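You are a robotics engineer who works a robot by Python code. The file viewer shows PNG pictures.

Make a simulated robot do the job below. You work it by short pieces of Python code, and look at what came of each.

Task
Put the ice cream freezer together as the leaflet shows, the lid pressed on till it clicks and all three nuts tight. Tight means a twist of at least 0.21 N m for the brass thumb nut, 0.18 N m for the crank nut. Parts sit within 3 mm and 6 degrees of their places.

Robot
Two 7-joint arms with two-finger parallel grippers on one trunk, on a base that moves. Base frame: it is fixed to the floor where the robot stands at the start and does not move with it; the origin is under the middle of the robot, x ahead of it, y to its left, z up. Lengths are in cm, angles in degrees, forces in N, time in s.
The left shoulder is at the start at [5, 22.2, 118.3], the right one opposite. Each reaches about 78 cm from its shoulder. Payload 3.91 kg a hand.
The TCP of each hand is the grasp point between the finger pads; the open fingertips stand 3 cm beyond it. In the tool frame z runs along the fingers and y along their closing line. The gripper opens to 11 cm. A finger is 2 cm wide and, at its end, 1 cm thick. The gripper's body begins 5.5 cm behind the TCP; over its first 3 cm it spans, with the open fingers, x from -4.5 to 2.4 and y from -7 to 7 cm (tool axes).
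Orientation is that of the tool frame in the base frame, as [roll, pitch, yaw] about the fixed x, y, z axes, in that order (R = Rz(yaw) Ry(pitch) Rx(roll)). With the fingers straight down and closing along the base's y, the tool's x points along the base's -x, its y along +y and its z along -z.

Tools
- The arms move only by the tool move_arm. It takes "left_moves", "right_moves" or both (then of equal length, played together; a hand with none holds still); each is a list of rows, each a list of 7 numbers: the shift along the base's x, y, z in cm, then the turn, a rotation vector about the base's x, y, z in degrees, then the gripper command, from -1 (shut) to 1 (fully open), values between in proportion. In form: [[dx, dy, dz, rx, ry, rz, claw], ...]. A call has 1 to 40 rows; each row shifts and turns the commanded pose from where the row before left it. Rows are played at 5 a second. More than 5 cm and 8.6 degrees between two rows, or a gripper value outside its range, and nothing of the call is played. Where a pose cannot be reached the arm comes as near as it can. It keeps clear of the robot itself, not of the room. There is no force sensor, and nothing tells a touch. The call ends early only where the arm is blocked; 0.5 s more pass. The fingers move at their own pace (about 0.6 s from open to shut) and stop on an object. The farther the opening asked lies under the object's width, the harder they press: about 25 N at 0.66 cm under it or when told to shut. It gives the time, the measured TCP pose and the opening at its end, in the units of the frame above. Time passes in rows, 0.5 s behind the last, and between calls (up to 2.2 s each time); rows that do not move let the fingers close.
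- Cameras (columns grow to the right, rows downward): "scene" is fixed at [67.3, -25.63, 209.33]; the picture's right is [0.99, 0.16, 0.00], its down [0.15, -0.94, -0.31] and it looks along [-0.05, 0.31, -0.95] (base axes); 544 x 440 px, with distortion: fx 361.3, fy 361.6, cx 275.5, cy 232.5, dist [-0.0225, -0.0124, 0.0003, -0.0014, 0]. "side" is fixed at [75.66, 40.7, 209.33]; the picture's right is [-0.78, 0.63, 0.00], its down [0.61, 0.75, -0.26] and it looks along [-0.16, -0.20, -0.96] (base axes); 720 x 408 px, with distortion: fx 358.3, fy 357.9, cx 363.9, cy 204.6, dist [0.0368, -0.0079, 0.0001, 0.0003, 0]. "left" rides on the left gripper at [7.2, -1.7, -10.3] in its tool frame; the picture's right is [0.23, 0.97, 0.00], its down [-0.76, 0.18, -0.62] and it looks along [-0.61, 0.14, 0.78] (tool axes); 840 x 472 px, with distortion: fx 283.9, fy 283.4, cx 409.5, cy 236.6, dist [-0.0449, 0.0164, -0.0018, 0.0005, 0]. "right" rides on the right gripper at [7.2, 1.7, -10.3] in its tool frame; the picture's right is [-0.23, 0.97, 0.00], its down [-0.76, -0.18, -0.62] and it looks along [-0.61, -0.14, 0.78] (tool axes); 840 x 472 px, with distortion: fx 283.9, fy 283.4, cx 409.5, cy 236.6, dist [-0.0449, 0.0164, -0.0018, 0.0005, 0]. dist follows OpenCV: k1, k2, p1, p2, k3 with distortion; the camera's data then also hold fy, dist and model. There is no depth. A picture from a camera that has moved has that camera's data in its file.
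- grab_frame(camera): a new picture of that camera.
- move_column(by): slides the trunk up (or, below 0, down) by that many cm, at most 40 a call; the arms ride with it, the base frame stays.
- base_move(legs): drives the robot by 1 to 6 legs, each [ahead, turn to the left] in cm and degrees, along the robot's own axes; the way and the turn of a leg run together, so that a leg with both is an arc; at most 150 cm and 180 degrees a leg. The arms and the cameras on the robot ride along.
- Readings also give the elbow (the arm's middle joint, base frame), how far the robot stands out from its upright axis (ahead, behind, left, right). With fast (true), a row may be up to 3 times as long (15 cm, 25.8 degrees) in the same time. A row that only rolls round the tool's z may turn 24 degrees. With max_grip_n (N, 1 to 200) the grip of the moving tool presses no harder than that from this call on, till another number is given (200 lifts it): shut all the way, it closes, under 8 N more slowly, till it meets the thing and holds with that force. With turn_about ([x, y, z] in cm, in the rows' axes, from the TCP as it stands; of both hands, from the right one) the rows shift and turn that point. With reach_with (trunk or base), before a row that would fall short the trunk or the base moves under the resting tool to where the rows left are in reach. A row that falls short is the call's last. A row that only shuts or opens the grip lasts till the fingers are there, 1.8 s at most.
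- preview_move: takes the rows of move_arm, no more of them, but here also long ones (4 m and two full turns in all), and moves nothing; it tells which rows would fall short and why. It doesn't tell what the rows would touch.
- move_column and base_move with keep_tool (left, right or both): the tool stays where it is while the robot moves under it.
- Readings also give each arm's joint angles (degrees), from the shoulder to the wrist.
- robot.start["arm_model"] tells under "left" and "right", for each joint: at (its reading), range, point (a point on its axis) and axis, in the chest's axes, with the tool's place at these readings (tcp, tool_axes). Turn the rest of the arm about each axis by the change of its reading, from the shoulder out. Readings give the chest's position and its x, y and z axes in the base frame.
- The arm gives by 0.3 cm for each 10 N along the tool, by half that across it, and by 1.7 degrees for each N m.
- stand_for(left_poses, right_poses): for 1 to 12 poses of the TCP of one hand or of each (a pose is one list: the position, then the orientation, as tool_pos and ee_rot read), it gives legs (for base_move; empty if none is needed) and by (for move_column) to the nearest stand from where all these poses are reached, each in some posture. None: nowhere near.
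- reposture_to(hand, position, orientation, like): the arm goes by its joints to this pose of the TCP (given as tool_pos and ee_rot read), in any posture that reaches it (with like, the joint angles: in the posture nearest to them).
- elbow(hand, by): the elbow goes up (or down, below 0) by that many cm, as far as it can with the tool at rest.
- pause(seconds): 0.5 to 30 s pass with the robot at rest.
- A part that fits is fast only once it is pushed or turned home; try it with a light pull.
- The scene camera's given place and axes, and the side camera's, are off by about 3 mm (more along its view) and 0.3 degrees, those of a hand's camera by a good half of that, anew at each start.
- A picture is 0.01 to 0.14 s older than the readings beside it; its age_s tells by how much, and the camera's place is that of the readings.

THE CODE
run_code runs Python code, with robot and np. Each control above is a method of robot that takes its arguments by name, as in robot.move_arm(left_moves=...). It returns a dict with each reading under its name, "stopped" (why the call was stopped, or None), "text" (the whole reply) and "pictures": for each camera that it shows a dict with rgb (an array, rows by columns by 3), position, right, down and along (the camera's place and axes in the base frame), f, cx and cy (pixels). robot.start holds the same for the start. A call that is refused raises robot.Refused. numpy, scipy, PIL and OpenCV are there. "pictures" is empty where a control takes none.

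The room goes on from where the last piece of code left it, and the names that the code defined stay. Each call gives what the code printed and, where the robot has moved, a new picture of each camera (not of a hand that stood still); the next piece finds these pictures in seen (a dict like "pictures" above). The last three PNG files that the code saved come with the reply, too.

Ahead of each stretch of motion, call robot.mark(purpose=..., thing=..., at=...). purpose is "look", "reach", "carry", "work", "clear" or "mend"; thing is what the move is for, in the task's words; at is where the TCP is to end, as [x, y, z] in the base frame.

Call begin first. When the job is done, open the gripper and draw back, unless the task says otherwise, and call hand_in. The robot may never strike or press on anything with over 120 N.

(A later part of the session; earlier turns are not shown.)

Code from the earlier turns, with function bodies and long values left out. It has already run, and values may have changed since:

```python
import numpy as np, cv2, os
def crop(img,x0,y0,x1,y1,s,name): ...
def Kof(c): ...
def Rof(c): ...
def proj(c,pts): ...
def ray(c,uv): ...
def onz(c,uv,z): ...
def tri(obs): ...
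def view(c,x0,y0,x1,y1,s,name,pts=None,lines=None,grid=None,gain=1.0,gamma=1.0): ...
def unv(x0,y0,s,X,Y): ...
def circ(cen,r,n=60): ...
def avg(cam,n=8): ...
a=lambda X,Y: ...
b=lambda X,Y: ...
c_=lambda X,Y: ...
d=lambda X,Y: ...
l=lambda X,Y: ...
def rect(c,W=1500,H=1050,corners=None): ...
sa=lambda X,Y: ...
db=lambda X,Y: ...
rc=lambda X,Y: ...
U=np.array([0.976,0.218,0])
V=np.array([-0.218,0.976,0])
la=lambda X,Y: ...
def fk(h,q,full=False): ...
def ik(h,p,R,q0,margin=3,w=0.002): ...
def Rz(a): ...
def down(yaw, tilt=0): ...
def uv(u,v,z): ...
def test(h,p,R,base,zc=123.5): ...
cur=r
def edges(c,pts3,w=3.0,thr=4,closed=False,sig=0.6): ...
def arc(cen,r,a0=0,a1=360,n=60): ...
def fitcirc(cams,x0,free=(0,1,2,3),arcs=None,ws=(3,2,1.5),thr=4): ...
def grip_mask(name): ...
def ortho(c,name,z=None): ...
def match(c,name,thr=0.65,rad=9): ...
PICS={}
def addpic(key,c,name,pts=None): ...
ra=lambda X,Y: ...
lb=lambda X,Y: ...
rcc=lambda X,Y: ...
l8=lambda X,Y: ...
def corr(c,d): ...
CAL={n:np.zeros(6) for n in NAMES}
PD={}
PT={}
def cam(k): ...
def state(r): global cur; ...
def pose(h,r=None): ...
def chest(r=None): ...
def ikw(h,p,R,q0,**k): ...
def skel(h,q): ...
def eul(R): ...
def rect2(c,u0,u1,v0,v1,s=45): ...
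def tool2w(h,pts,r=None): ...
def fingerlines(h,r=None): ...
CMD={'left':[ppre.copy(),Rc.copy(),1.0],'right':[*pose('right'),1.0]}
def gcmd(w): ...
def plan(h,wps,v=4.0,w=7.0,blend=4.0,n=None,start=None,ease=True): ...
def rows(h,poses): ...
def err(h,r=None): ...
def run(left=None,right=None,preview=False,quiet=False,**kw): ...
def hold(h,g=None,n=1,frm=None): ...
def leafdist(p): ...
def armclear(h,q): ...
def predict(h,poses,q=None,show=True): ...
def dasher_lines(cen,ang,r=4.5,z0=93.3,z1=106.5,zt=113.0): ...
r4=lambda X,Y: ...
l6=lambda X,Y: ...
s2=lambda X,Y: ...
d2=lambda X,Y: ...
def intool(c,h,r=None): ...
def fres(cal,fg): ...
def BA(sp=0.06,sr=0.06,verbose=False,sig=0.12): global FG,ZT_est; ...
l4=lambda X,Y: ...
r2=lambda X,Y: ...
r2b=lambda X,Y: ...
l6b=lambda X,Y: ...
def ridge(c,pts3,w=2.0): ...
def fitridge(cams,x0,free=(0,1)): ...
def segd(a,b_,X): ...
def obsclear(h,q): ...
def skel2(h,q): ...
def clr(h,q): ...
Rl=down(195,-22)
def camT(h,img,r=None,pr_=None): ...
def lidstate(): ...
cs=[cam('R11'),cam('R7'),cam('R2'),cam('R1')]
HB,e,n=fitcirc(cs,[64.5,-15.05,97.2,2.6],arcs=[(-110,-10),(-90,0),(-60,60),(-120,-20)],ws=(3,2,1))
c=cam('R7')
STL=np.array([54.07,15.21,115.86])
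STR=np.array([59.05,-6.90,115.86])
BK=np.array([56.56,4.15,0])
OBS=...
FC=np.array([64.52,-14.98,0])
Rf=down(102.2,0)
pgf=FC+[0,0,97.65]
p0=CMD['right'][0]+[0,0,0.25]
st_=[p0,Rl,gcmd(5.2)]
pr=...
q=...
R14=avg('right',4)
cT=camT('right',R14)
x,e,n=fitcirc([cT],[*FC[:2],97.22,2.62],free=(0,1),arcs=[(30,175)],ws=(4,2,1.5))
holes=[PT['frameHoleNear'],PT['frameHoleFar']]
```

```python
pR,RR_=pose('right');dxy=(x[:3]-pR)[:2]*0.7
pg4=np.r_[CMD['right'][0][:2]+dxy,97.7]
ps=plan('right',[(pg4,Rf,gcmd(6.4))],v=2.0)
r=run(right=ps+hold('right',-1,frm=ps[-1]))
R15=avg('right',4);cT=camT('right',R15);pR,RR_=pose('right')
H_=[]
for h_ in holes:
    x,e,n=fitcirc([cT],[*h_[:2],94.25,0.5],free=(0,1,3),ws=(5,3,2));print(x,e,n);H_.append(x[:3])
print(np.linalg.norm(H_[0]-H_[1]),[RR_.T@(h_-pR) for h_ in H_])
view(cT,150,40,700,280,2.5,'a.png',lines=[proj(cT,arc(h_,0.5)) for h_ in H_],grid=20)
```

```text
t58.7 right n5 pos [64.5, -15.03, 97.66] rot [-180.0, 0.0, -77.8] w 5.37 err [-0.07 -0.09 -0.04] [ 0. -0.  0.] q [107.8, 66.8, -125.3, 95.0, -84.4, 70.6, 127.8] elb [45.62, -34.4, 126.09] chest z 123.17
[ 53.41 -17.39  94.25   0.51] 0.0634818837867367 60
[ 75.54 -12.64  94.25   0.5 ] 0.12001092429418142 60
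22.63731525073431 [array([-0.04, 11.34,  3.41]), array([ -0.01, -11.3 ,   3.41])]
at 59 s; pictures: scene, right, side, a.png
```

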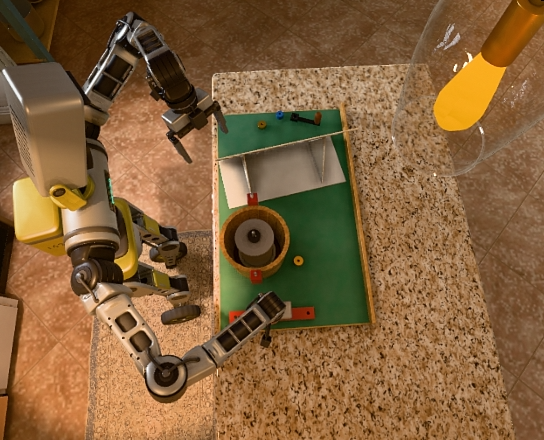

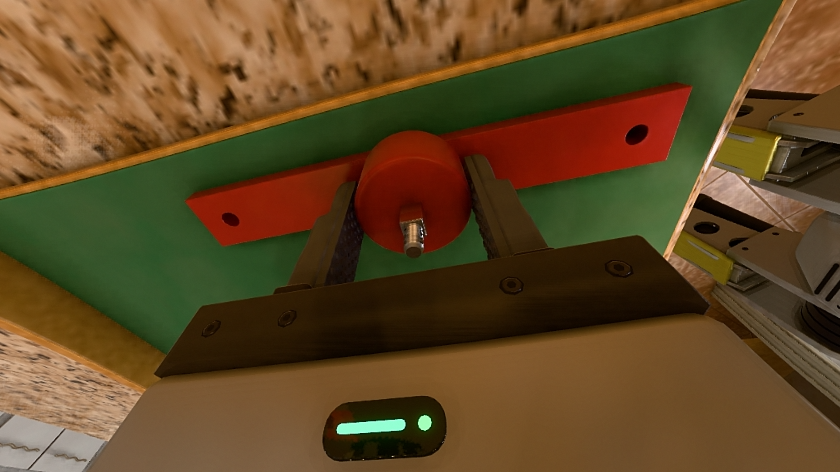

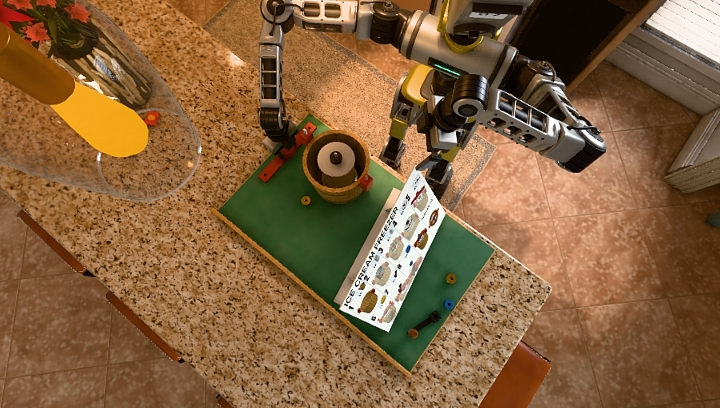

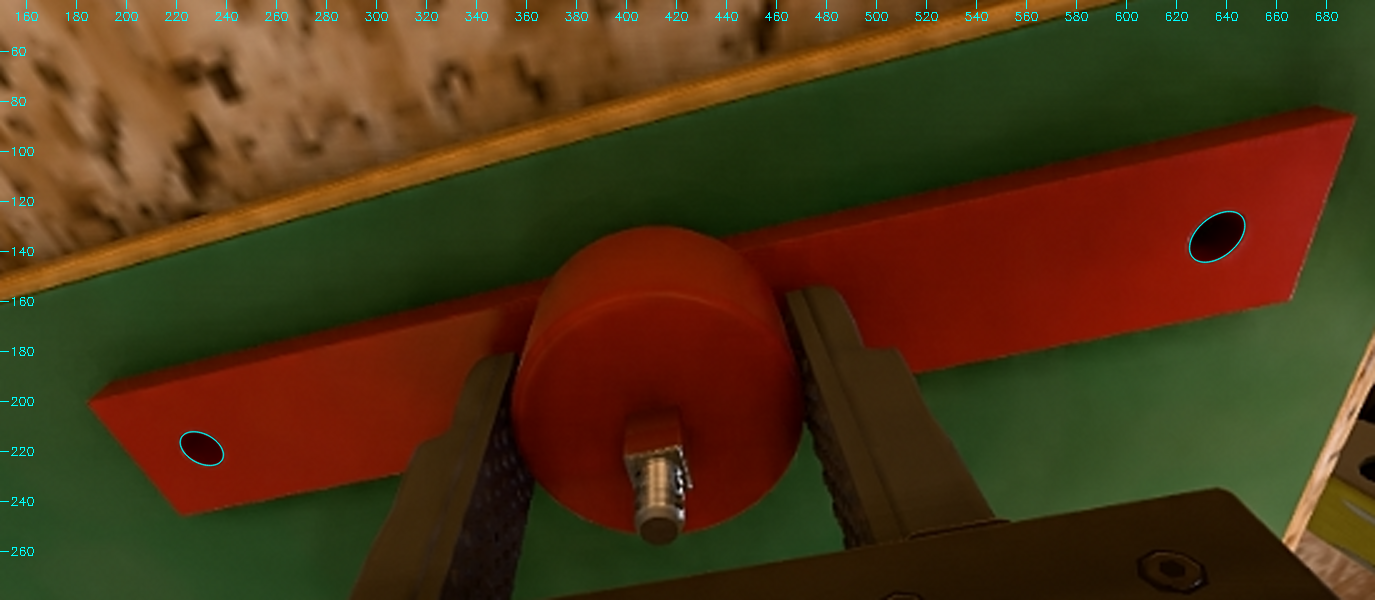

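```python
HT=[RR_.T@(h_-pR) for h_ in H_]
Rf2=down(192.65,0);phf=BK+[0,0,122.0]
pr=plan('right',[(pg4+[0,-0.3,8],Rf,-1),(pg4+[0,-0.5,23],Rf,-1),([63,-12,124],down(118,0),-1),([57.5,2,123.6],down(180,0),-1),(phf,Rf2,-1)],v=4.2,w=7.5,blend=2.5)
q=np.array(cur['right_joint angles'])
for p,R,g in pr:
    q,e=ikw('right',p,R,q);bar=np.array([p+R@[sx,y,4.3] for y in np.linspace(-13.1,13.1,27) for sx in(-1.7,1.7)])
    print(p.round(1),q.round(),round(e,2),clr('right',q),round(float(np.linalg.norm(bar[:,None]-OBS[None],axis=2).min()),1))
run(right=pr,preview=True)
```

```text
[ 64.6 -15.   99.7] [ 110.   68. -125.   96.  -84.   74.  128.] 0.0 {'up': 30.7, 'fore': 9.6, 'hand': 7.9, 'cam': 14.8} 13.3
[ 64.6 -15.2 103.8] [ 115.   69. -123.   96.  -82.   80.  127.] 0.0 {'up': 31.1, 'fore': 12.1, 'hand': 8.0, 'cam': 15.0} 9.9
[ 64.6 -15.3 107.9] [ 120.   69. -121.   96.  -80.   86.  127.] 0.0 {'up': 31.3, 'fore': 14.9, 'hand': 8.1, 'cam': 15.8} 7.2
[ 64.6 -15.3 112. ] [ 124.   68. -119.   94.  -78.   92.  126.] 0.0 {'up': 31.5, 'fore': 18.2, 'hand': 8.2, 'cam': 17.6} 6.2
[ 64.6 -15.4 116.1] [ 128.   66. -117.   92.  -76.   98.  125.] 0.0 {'up': 31.5, 'fore': 21.7, 'hand': 8.2, 'cam': 19.8} 6.4
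[ 64.5 -15.3 119.9] [ 131.   64. -115.   88.  -73.  103.  124.] 0.0 {'up': 31.6, 'fore': 25.0, 'hand': 8.9, 'cam': 22.0} 6.6
[ 63.9 -14.  122. ] [ 132.   62. -114.   87.  -72.  105.  120.] 0.0 {'up': 31.6, 'fore': 26.3, 'hand': 8.9, 'cam': 22.7} 6.7
[ 63.2 -12.4 123.5] [ 132.   60. -112.   87.  -70.  106.  115.] 0.0 {'up': 31.5, 'fore': 26.9, 'hand': 8.3, 'cam': 22.8} 6.1
[ 62.5 -10.8 124. ] [ 132.   58. -111.   88.  -69.  106.  111.] 0.0 {'up': 31.4, 'fore': 26.9, 'hand': 7.3, 'cam': 22.2} 5.2
[ 61.9  -9.2 123.9] [ 131.   56. -110.   89.  -68.  105.  106.] 0.0 {'up': 31.2, 'fore': 26.4, 'hand': 6.2, 'cam': 21.3} 4.2
[ 61.2  -7.5 123.9] [ 130.   54. -109.   90.  -67.  105.  102.] 0.0 {'up': 31.1, 'fore': 26.1, 'hand': 5.5, 'cam': 20.5} 3.7
[ 60.6  -5.9 123.8] [ 129.   53. -108.   91.  -66.  104.   97.] 0.0 {'up': 30.9, 'fore': 25.8, 'hand': 5.3, 'cam': 19.9} 3.8
[ 59.9  -4.2 123.8] [ 129.   51. -107.   91.  -66.  103.   92.] 0.0 {'up': 30.6, 'fore': 25.6, 'hand': 5.7, 'cam': 19.5} 3.8
[ 59.3  -2.6 123.7] [ 128.   49. -105.   92.  -65.  103.   88.] 0.0 {'up': 30.3, 'fore': 25.4, 'hand': 6.5, 'cam': 19.3} 3.6
[ 58.6  -0.9 123.7] [ 127.   46. -104.   92.  -65.  102.   83.] 0.0 {'up': 29.8, 'fore': 25.2, 'hand': 7.7, 'cam': 19.4} 3.5
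[ 58.    0.7 123.6] [ 126.   44. -103.   92.  -64.  102.   78.] 0.0 {'up': 29.2, 'fore': 25.1, 'hand': 6.9, 'cam': 19.7} 3.5
[ 57.4   2.3 123.3] [ 125.   42. -102.   92.  -64.  101.   73.] 0.0 {'up': 28.6, 'fore': 24.8, 'hand': 5.9, 'cam': 20.1} 3.2
[ 56.8   3.5 122.5] [ 123.   41. -101.   93.  -65.  100.   67.] 0.0 {'up': 27.8, 'fore': 24.1, 'hand': 4.7, 'cam': 19.6} 2.4
[ 56.6   4.2 122. ] [ 122.   40. -101.   93.  -65.   99.   65.] 0.0 {'up': 27.5, 'fore': 23.7, 'hand': 4.2, 'cam': 19.0} 2.5
preview 19 rows: every row is in reach
at 59 s; pictures: scene, side
```

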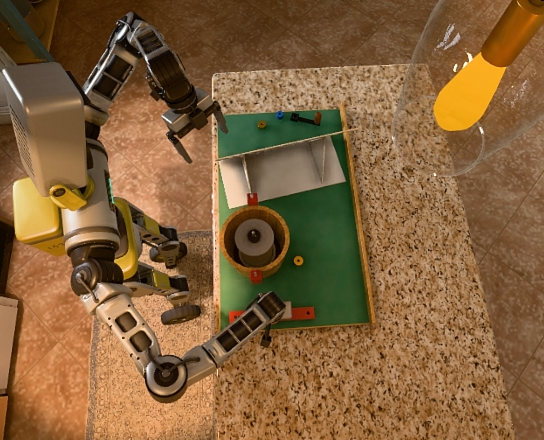

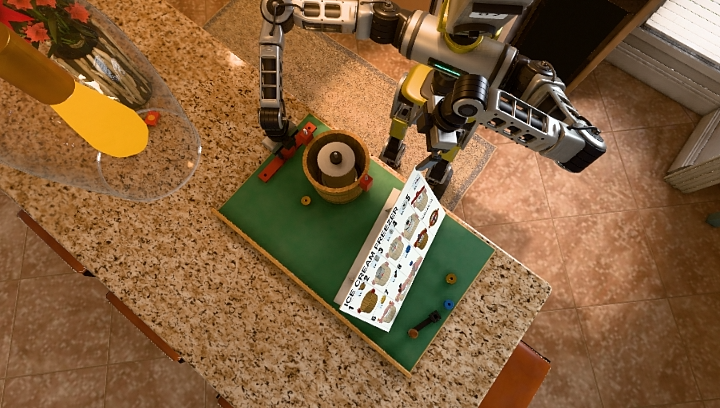

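```python
robot.mark(purpose='carry',thing='frame',at=(BK+[0,0,117.6]).tolist())
r=run(right=pr)
R16=avg('right',4);L11=avg('left',4);print(intool(R16,'right')['position'])
addpic('R16',R16,'right');addpic('L11',L11,'left');BA(sp=0.08);print(PD['R16'],PD['L11'],[PT[k] for k in('studL top','studR top','studL foot','studR foot')])
cR=cam('R16');cL=cam('L11');pR,RR_=pose('right')
H_=[]
for ht in HT:
    x,e,n=fitcirc([cR],[*(pR+RR_@ht),0.5],free=(0,1),ws=(5,3,2));print(x,e,n);H_.append(x[:3])
print('bucket',fitcirc([cR],[*BK[:2],110.3,10.0],free=(0,1,2),arcs=[(-55,80)],ws=(4,2,1.5)))
def studlines(c,s): return [proj(c,arc(s,0.3)),proj(c,arc(s-[0,0,2.55],0.4)),proj(c,np.array([s+du*U+dv*V-[0,0,2.55] for du,dv in[(-1.5,-1.5),(1.5,-1.5),(1.5,1.5),(-1.5,1.5),(-1.5,-1.5)]]))]
view(cR,150,40,700,280,2.6,'a.png',lines=[proj(cR,arc(h_,0.5)) for h_ in H_]+studlines(cR,STL)+studlines(cR,STR),grid=20)
view(cL,270,130,450,280,7,'b.png',lines=[proj(cL,arc(h_,0.5)) for h_ in H_]+studlines(cL,STL)+studlines(cL,STR),grid=10)
```

```text
t62.9 right n19 pos [56.55, 4.05, 121.93] rot [179.9, 0.1, 12.8] w 5.37 err [-0.01 -0.1  -0.07] [-0.12  0.08  0.15] q [119.7, 40.2, -97.6, 93.0, -66.8, 100.6, 65.5] elb [48.86, -22.74, 135.04] chest z 123.35
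[  7.21   1.59 -10.39]
R16 4
L11 76
[ 0.01  0.01 -0.   -0.01  0.04 -0.04] [ 0.02 -0.01  0.07 -0.06  0.03  0.02] [array([ 54.06,  15.18, 115.83]), array([ 59.06,  -6.9 , 115.87]), array([ 54.08,  15.27, 113.28]), array([ 59.04,  -6.89, 113.29])]
[ 59.    -7.   118.54   0.5 ] 0.28862062614171213 53
[ 53.92  15.22 118.5    0.5 ] 0.1309491827958889 60
bucket (array([ 56.52,   4.07, 110.35,  10.  ]), np.float64(0.08712162021629627), 22)
at 63 s; pictures: scene, right, side, a.png, b.png
```

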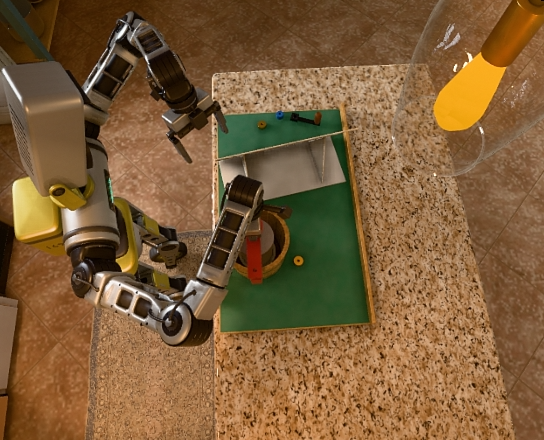

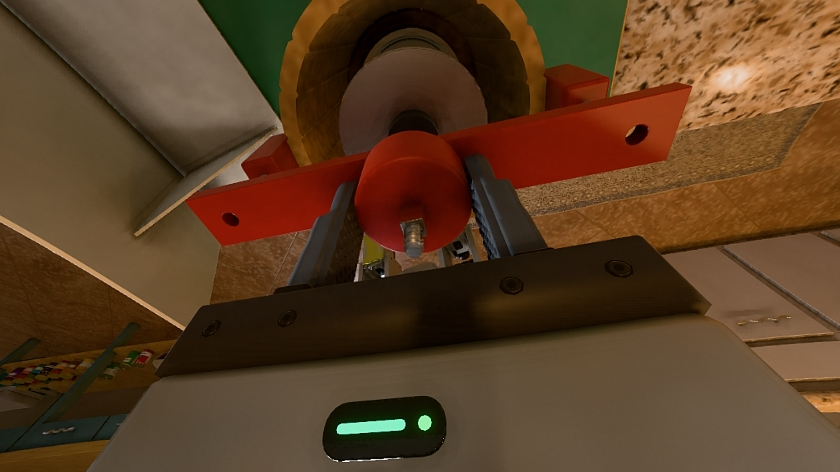

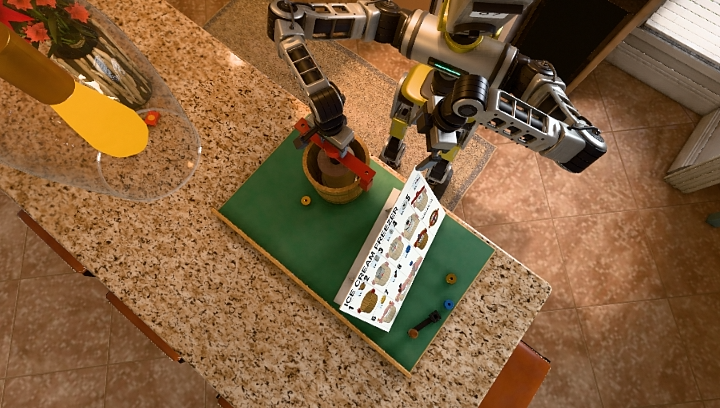

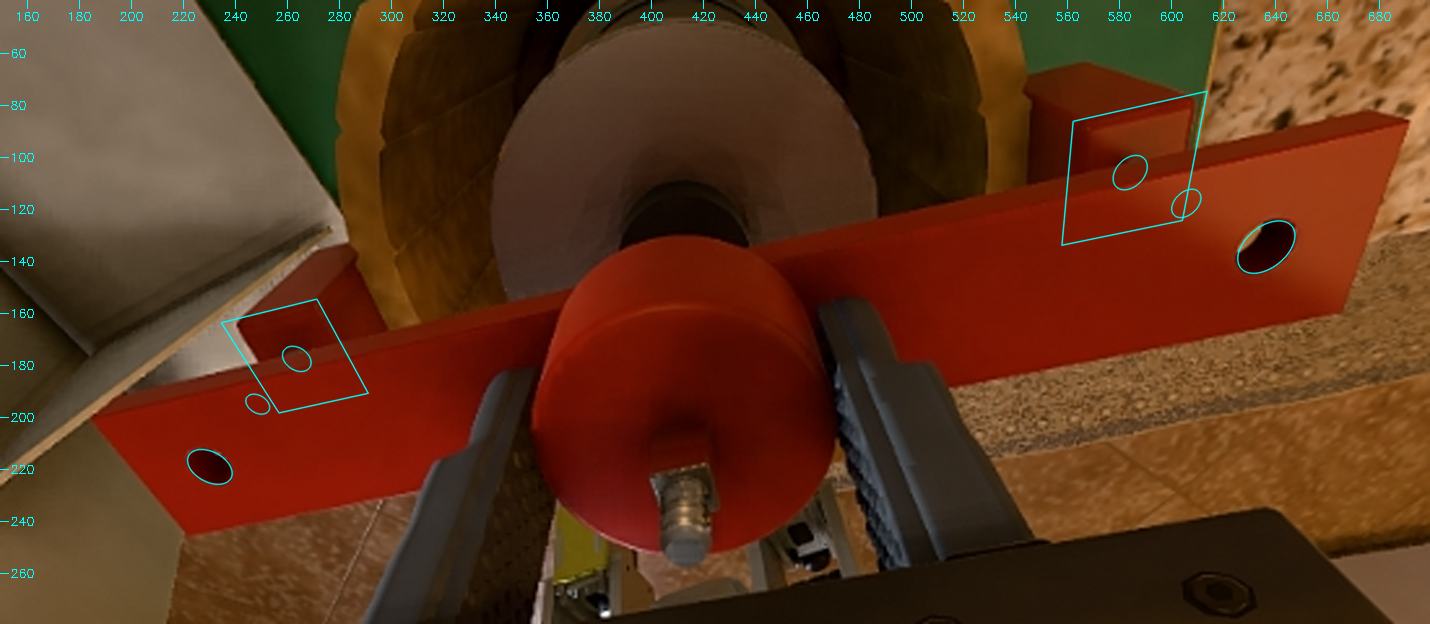

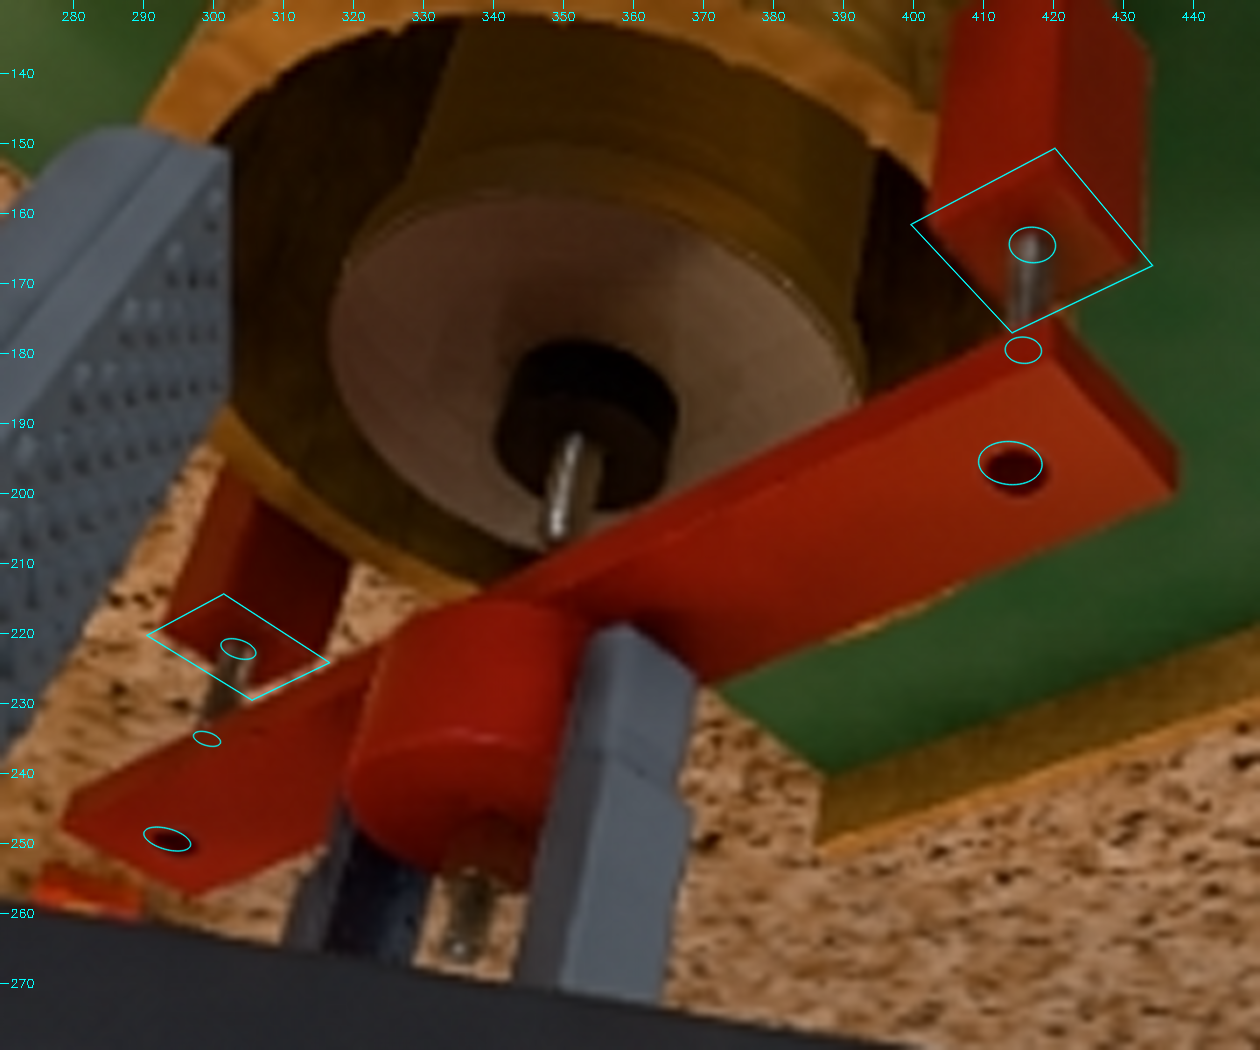

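```python
Rf3=down(192.52,0);p0=CMD['right'][0]+[0.07,0.0,0]
r=run(right=plan('right',[(p0+[0,0,-1.0],Rf3,None),([p0[0],p0[1],119.5],Rf3,None)],n=4,blend=0,ease=False))
e=err('right')
if e[0][2]<0.25 and np.abs(e[1]).max()<0.8:
    r=run(right=plan('right',[([p0[0],p0[1],117.25],Rf3,None)],n=4,ease=False))
R17=avg('right',3);L12=avg('left',3);cR=camT('right',R17);cL=corr(L12,CAL['left']+PD['L11'])
view(cR,150,40,700,280,2.6,'a.png',grid=20)
view(cL,270,130,450,280,7,'b.png',lines=studlines(cL,STL)+studlines(cL,STR)+[proj(cL,arc(s-[0,0,1.62],0.5)) for s in(STL,STR)],grid=10)
```

```text
t64.2 right n4 pos [56.56, 4.17, 119.41] rot [179.9, 0.0, 12.7] w 5.37 err [-0.07  0.02 -0.09] [-0.1  -0.02  0.18] q [117.8, 41.3, -99.5, 95.6, -68.5, 97.1, 66.2] elb [49.62, -23.31, 134.22] chest z 123.5
t65.2 right n4 pos [56.64, 4.23, 117.7] rot [180.0, -0.2, 12.8] w 5.37 err [0.01 0.08 0.45] [ 0.04 -0.2   0.28] q [116.0, 42.0, -100.1, 97.4, -70.2, 95.0, 66.8] elb [49.56, -23.72, 133.64] chest z 123.46
at 65 s; pictures: scene, right, side, a.png, b.png
```

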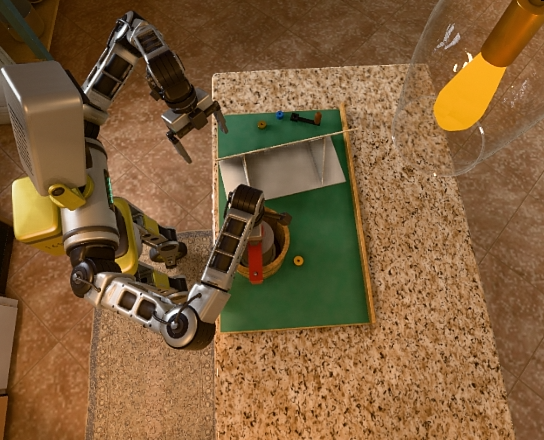

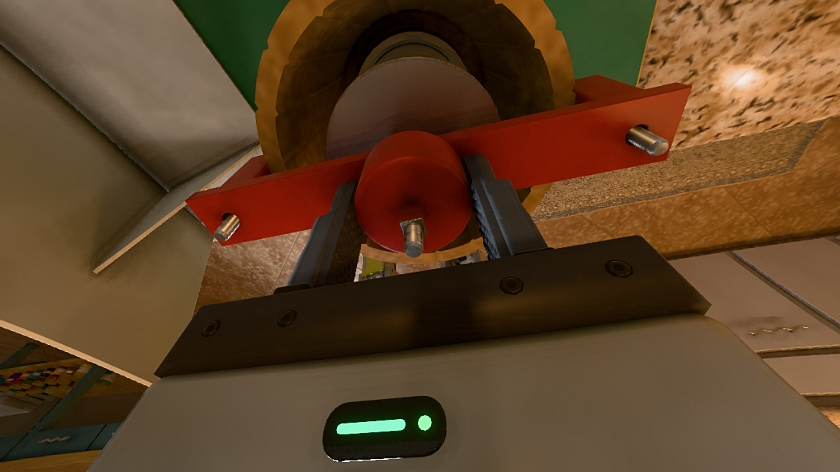

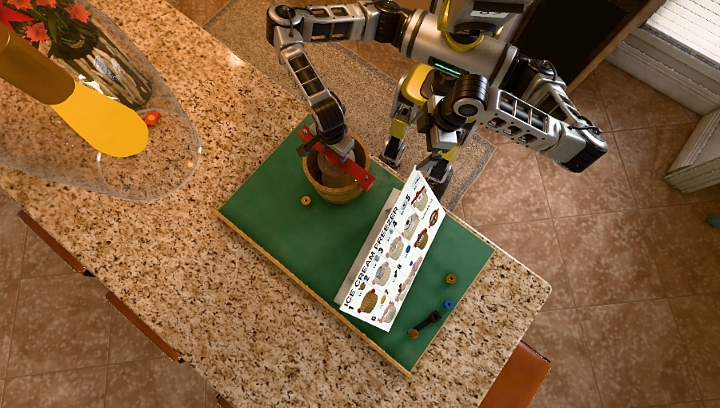

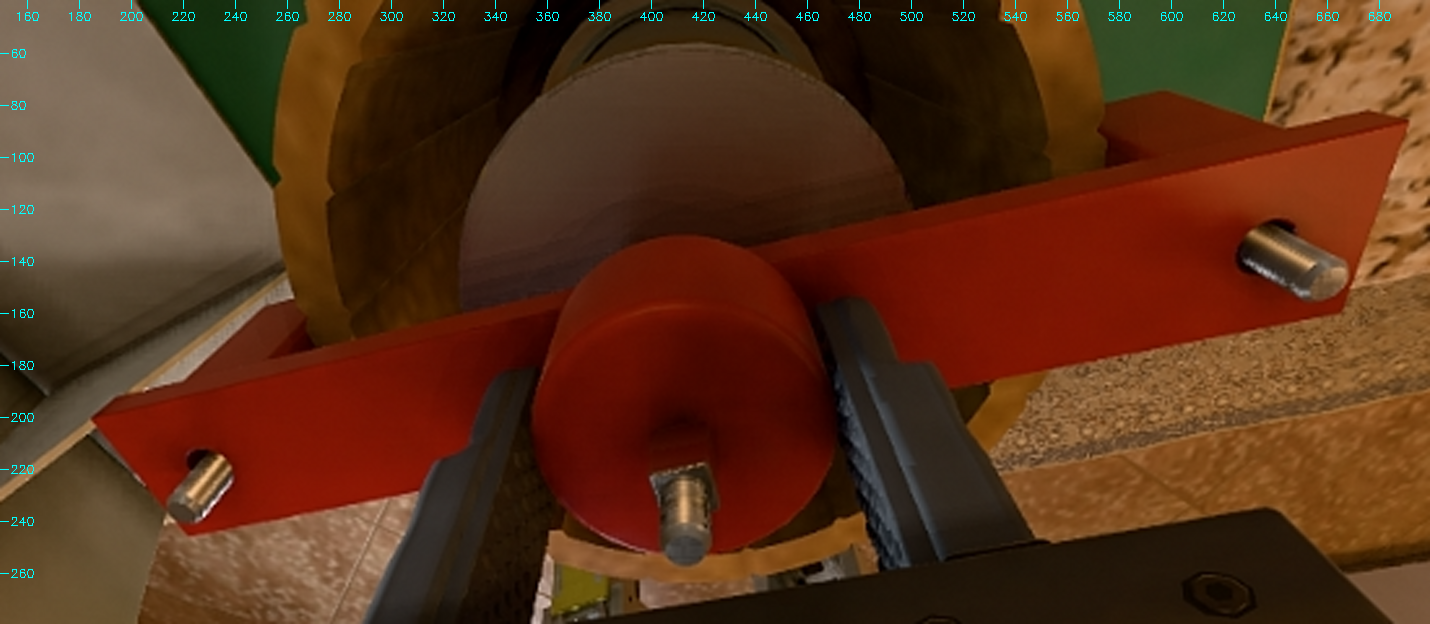

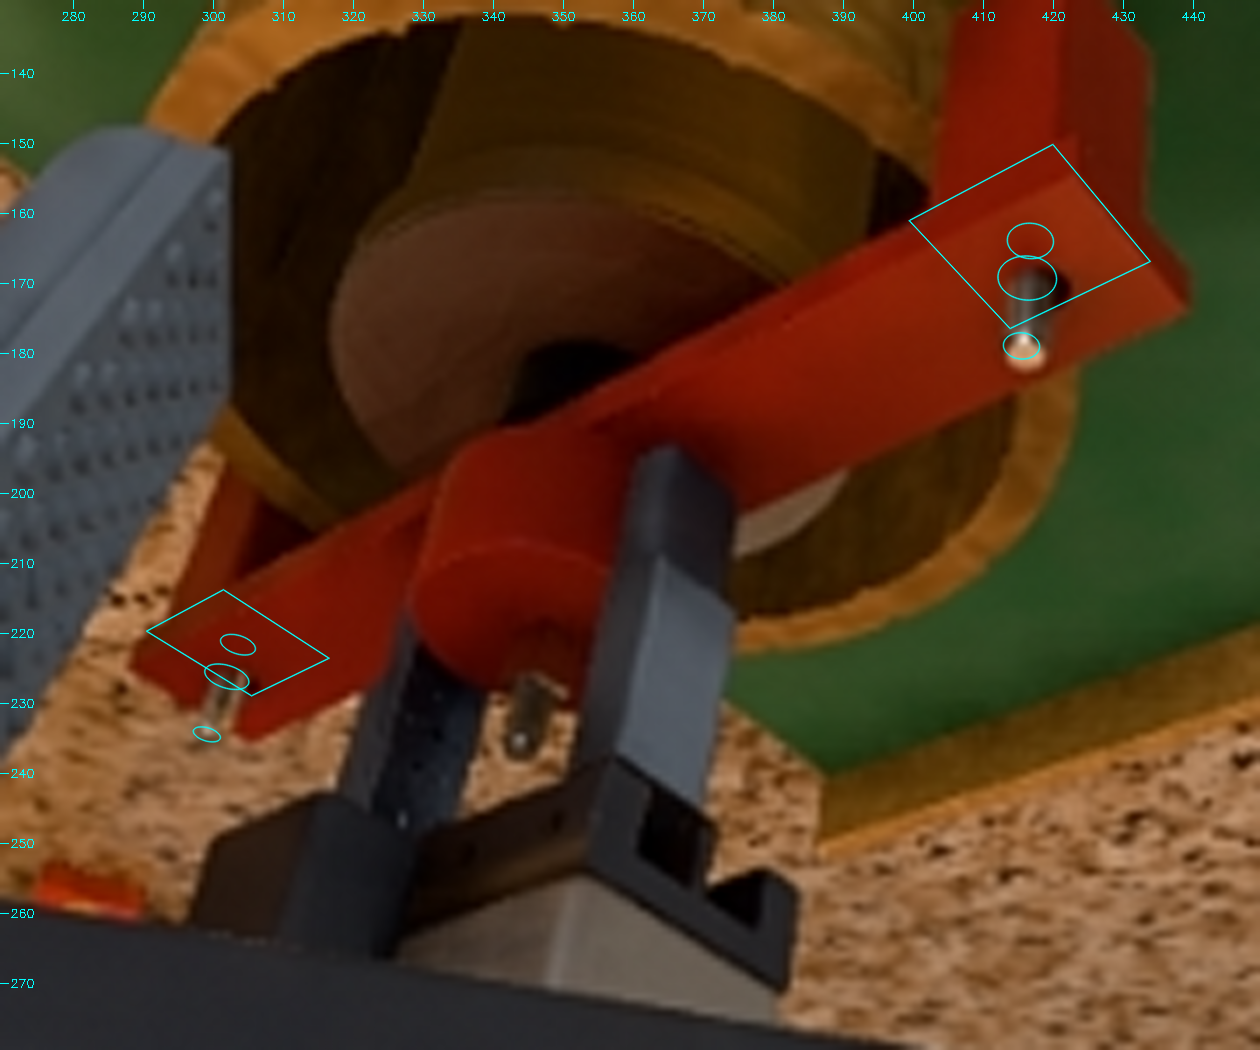

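```python
cs=[cam('R8'),cam('S'),cam('D')]
N1,e,n=fitcirc(cs,[70.26,3.39,94.65,1.55],arcs=[(-60,120),(0,354),(0,354)],ws=(1.5,1,1));print('nut1',N1,e,n)
c=cam('R1');xbb,e,n=fitcirc([c],[*BK[:2],93.4,8.8],free=(3,),arcs=[(160,230)],ws=(4,2,1));print('bucket bottom',xbb,e,n)
c=cam('R8');view(c,385,225,435,275,16,'a.png',lines=[proj(c,arc(N1[:3],N1[3]))],grid=10,gamma=0.7)
bar=[BK+du*U+dv*V+[0,0,114.27] for du in(-1.7,1.7) for dv in np.linspace(-13.1,13.1,15)]
OBS=np.array([STR,STL,BK+[0,0,120.0]]+list(arc([*BK[:2],110.3],10,0,355,72))+list(arc([*BK[:2],117.25],2.7,0,330,12))+bar)
def bucket_gap(p,R):
    pts=np.array([[-4.5,y,z] for y in(-2.2,0,2.2) for z in(-5.5,-8.5,-12)]+[[sx,y,z] for sx in(-2.4,2.4) for y in(-7,-4,0,4,7) for z in(-5.5,-8.5,-11)]+[[-4,0,z] for z in(-14,-17)]+[[sx,y,z] for sx in(-1,1) for y in(-3.5,3.5) for z in(3,0,-3)])
    W=p+pts@R.T;rad=np.hypot(*(W-BK)[:,:2].T);rb=8.8+(np.clip(W[:,2],93.4,110.3)-93.4)/16.9*1.25
    return round(float(np.hypot(np.maximum(rad-rb,0),np.maximum(W[:,2]-110.3,0)).min()),1)
for yaw,tilt in[(177,8),(177,10),(170,10),(160,12),(177,12)]:
    R_=down(yaw,tilt);p=np.r_[N1[:2],94.0]-R_[:,2]*2.3
    out=[]
    for j3 in(-95,-110,-125,-140):
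        q,e=ikw('right',p,R_,[95,22,j3,45,-170-j3,80,30]);out.append((q.round().tolist(),round(e,2),clr('right',q)['fore']))
    print(yaw,tilt,p,bucket_gap(p,R_));[print('   ',o) for o in out]
```

```text
nut1 [70.29  3.4  94.67  1.52] 0.06319262560740933 173
bucket bottom [56.56  4.15 93.4   8.17] 0.19850155239300385 49
177 8 [70.61  3.38 96.28] 0.9
    ([86.0, 28.0, -103.0, 49.0, -77.0, 82.0, 48.0], np.float64(0.0), 4.4)
    ([92.0, 26.0, -117.0, 49.0, -64.0, 77.0, 46.0], np.float64(0.0), 5.4)
    ([97.0, 23.0, -132.0, 49.0, -51.0, 72.0, 43.0], np.float64(0.0), 6.5)
    ([101.0, 19.0, -144.0, 49.0, -39.0, 69.0, 39.0], np.float64(0.0), 7.4)
177 10 [70.69  3.38 96.27] 1.2
    ([86.0, 26.0, -102.0, 45.0, -76.0, 84.0, 45.0], np.float64(0.0), 4.2)
    ([91.0, 25.0, -117.0, 45.0, -63.0, 80.0, 43.0], np.float64(0.0), 5.2)
    ([95.0, 22.0, -131.0, 45.0, -50.0, 75.0, 40.0], np.float64(0.0), 6.2)
    ([99.0, 18.0, -144.0, 45.0, -37.0, 72.0, 37.0], np.float64(0.0), 7.2)
170 10 [70.68  3.33 96.27] 1.1
    ([86.0, 27.0, -102.0, 46.0, -75.0, 83.0, 52.0], np.float64(0.0), 4.4)
    ([91.0, 26.0, -117.0, 46.0, -62.0, 78.0, 50.0], np.float64(0.0), 5.3)
    ([96.0, 23.0, -131.0, 46.0, -49.0, 74.0, 47.0], np.float64(0.0), 6.3)
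    ([99.0, 19.0, -144.0, 46.0, -37.0, 71.0, 43.0], np.float64(0.0), 7.2)
160 12 [70.74  3.24 96.25] 1.1
    ([85.0, 28.0, -101.0, 45.0, -73.0, 83.0, 60.0], np.float64(0.0), 4.4)
    ([91.0, 26.0, -116.0, 45.0, -60.0, 79.0, 58.0], np.float64(0.0), 5.4)
    ([95.0, 23.0, -131.0, 45.0, -46.0, 74.0, 54.0], np.float64(0.0), 6.3)
    ([99.0, 20.0, -144.0, 45.0, -34.0, 71.0, 51.0], np.float64(0.0), 7.0)
177 12 [70.77  3.37 96.25] 1.5
    ([85.0, 25.0, -101.0, 41.0, -74.0, 87.0, 43.0], np.float64(0.0), 3.9)
    ([90.0, 23.0, -116.0, 41.0, -62.0, 82.0, 41.0], np.float64(0.0), 4.9)
    ([94.0, 21.0, -130.0, 41.0, -49.0, 78.0, 38.0], np.float64(0.0), 5.9)
    ([97.0, 17.0, -144.0, 41.0, -35.0, 75.0, 34.0], np.float64(0.0), 6.8)
at 65 s; pictures: a.png
```

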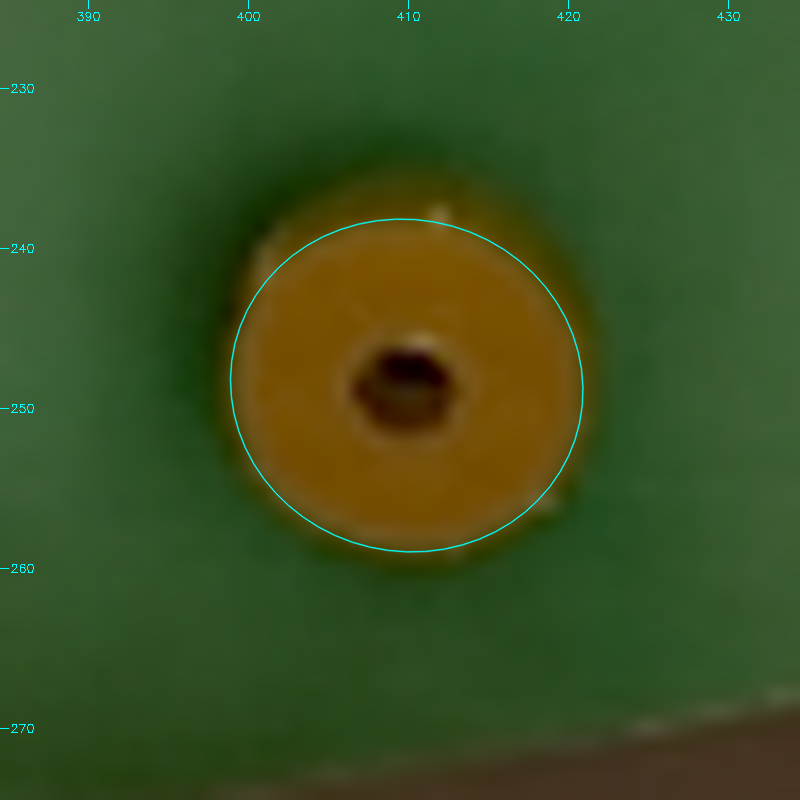

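```python
def bucket_gap(p,R):
    pts=np.array([[-4.5,y,z] for y in(-2.2,0,2.2) for z in(-5.5,-8.5,-12)]+[[sx,y,z] for sx in(-2.4,2.4) for y in(-7,-4,0,4,7) for z in(-5.5,-8.5,-11)]+[[-4,0,z] for z in(-14,-17)]+[[sx,y,z] for sx in(-1,1) for y in(-3.5,3.5) for z in(3,0,-3)])
    W=p+pts@R.T;rad=np.hypot(*(W-BK)[:,:2].T);rb=8.25+(np.clip(W[:,2],93.4,110.3)-93.4)/16.9*1.8
    return round(float(np.hypot(np.maximum(rad-rb,0),np.maximum(W[:,2]-110.3,0)).min()),1)
Rn=down(177,7);pgn=np.r_[N1[:2],96.62]+np.r_[-Rn[:2,2]*2.5,0];ppn=pgn+[1.0,0,5.0]
print(pgn,bucket_gap(pgn,Rn))
p0=CMD['right'][0]+[0,0,0.4]-0.08*U;st_=[p0,Rf3,gcmd(6.8)]
pr=plan('right',[(p0+[0,0,6.5],Rf3,gcmd(6.8)),([64,3.8,125],down(186,2),gcmd(5.5)),([73.5,3.3,118],Rn,gcmd(4.6)),(pgn+[2.3,0,12],Rn,gcmd(4.6)),(ppn,Rn,gcmd(4.6))],v=3.8,blend=2.5,start=st_)
q=np.array(cur['right_joint angles'])
for p,R,g in pr:
    q,e=ikw('right',p,R,q);print(p.round(1),q.round(),round(e,2),clr('right',q),bucket_gap(p,R))
run(right=[tuple(st_)]+pr,preview=True)
```

```text
[70.6   3.38 96.62] 1.0
[ 56.6   4.1 119.4] [118.  41. -99.  96. -69.  97.  66.] 0.0 {'up': 25.8, 'fore': 18.3, 'hand': 0.0, 'cam': 12.2} 6.1
[ 56.7   4.1 122.8] [120.  40. -98.  92. -66. 101.  65.] 0.0 {'up': 26.6, 'fore': 21.4, 'hand': 0.2, 'cam': 15.1} 9.5
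[ 58.9   4.  124.4] [121.  38. -98.  84. -66. 104.  62.] 0.0 {'up': 26.5, 'fore': 22.7, 'hand': 2.7, 'cam': 17.6} 11.1
[ 62.3   3.9 124.8] [120.  35. -99.  73. -68. 105.  57.] 0.0 {'up': 25.6, 'fore': 23.1, 'hand': 5.4, 'cam': 20.1} 11.4
[ 65.5   3.7 123.9] [ 117.   32. -100.   63.  -69.  106.   53.] 0.0 {'up': 24.3, 'fore': 22.6, 'hand': 7.1, 'cam': 21.8} 10.5
[ 68.3   3.6 121.8] [ 114.   29. -101.   54.  -70.  105.   49.] 0.0 {'up': 22.4, 'fore': 21.2, 'hand': 8.7, 'cam': 22.4} 8.6
[ 71.2   3.4 119.7] [ 110.   24. -103.   41.  -71.  105.   43.] 0.0 {'up': 20.0, 'fore': 19.1, 'hand': 7.8, 'cam': 22.9} 7.5
[ 73.2   3.3 117.2] [ 106.   19. -103.   29.  -71.  105.   38.] 0.0 {'up': 17.6, 'fore': 16.9, 'hand': 7.4, 'cam': 22.2} 6.9
[ 73.2   3.3 113.8] [ 103.   21. -103.   34.  -72.  101.   40.] 0.0 {'up': 16.5, 'fore': 15.0, 'hand': 6.4, 'cam': 19.9} 5.7
[ 73.    3.4 110.3] [ 100.   24. -104.   39.  -72.   97.   43.] 0.0 {'up': 15.6, 'fore': 13.1, 'hand': 6.4, 'cam': 17.6} 5.7
[ 72.6   3.4 106.8] [  97.   26. -104.   44.  -72.   92.   45.] 0.0 {'up': 14.6, 'fore': 11.1, 'hand': 6.4, 'cam': 15.6} 3.3
[ 71.9   3.4 103.4] [  95.   27. -105.   47.  -73.   88.   46.] 0.0 {'up': 13.7, 'fore': 9.0, 'hand': 6.2, 'cam': 14.1} 1.6
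[ 71.6   3.4 101.6] [  93.   28. -105.   49.  -74.   86.   47.] 0.0 {'up': 13.2, 'fore': 7.9, 'hand': 6.1, 'cam': 13.5} 1.5
preview 14 rows: every row is in reach
at 65 s; pictures: scene, side
```

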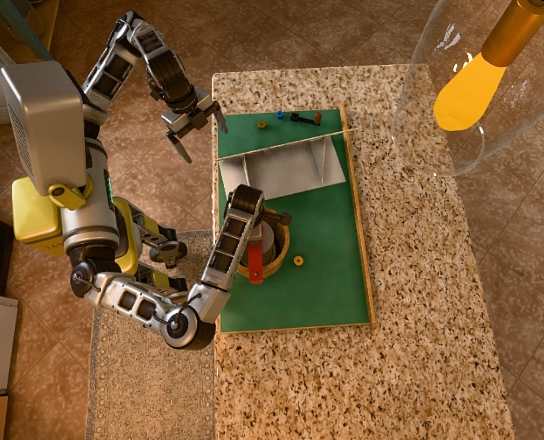

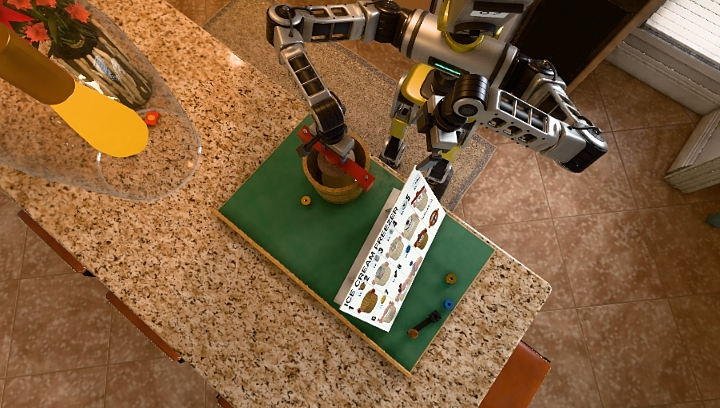

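```python
ppn=pgn+[1.5,0,8.0]
pr=plan('right',[(p0+[0,0,6.5],Rf3,gcmd(6.8)),([64,3.8,125],down(186,2),gcmd(5.5)),([72.6,3.3,117],Rn,gcmd(4.6)),(ppn,Rn,gcmd(4.6))],v=3.8,blend=2.5,start=st_)
robot.mark(purpose='clear',thing='frame',at=(p0+[0,0,6.5]).tolist())
run(right=[(p0,Rf3,-1),(p0,Rf3,gcmd(6.8))],quiet=True);print(cur['right_grip_width'])
robot.mark(purpose='reach',thing='brass thumb nut',at=pgn.tolist())
r=run(right=pr);print(clr('right',cur['right_joint angles']))
R18=avg('right',4);cT=camT('right',R18)
x,e,n=fitcirc([cT],N1,free=(0,1),arcs=[(100,260)],ws=(4,2,1.5));print(x,e,n)
view(cT,310,40,520,250,5,'a.png',lines=[proj(cT,arc(x[:3],x[3]))]+[proj(cT,x) for x in fingerlines('right')],grid=10,gamma=0.7)
D5=avg('side',2);view(D5,260,100,390,230,7,'b.png',grid=10,gamma=0.8)
L13=avg('left',2);view(L13,280,130,470,290,6,'c.png',grid=10,gamma=0.8)
```

```text
6.75
t68.8 right n12 pos [72.05, 3.4, 104.79] rot [-179.9, 6.7, -2.6] w 4.63 err [-0.05  0.02  0.17] [ 0.08 -0.3   0.39] q [95.8, 27.3, -104.3, 47.2, -73.3, 89.7, 46.3] elb [51.96, -14.94, 125.51] chest z 123.29
{'up': 14.0, 'fore': 9.7, 'hand': 6.2, 'cam': 14.5}
[70.13  3.31 94.67  1.52] 0.10324380817055855 60
at 69 s; pictures: scene, right, side, a.png, b.png, c.png
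```

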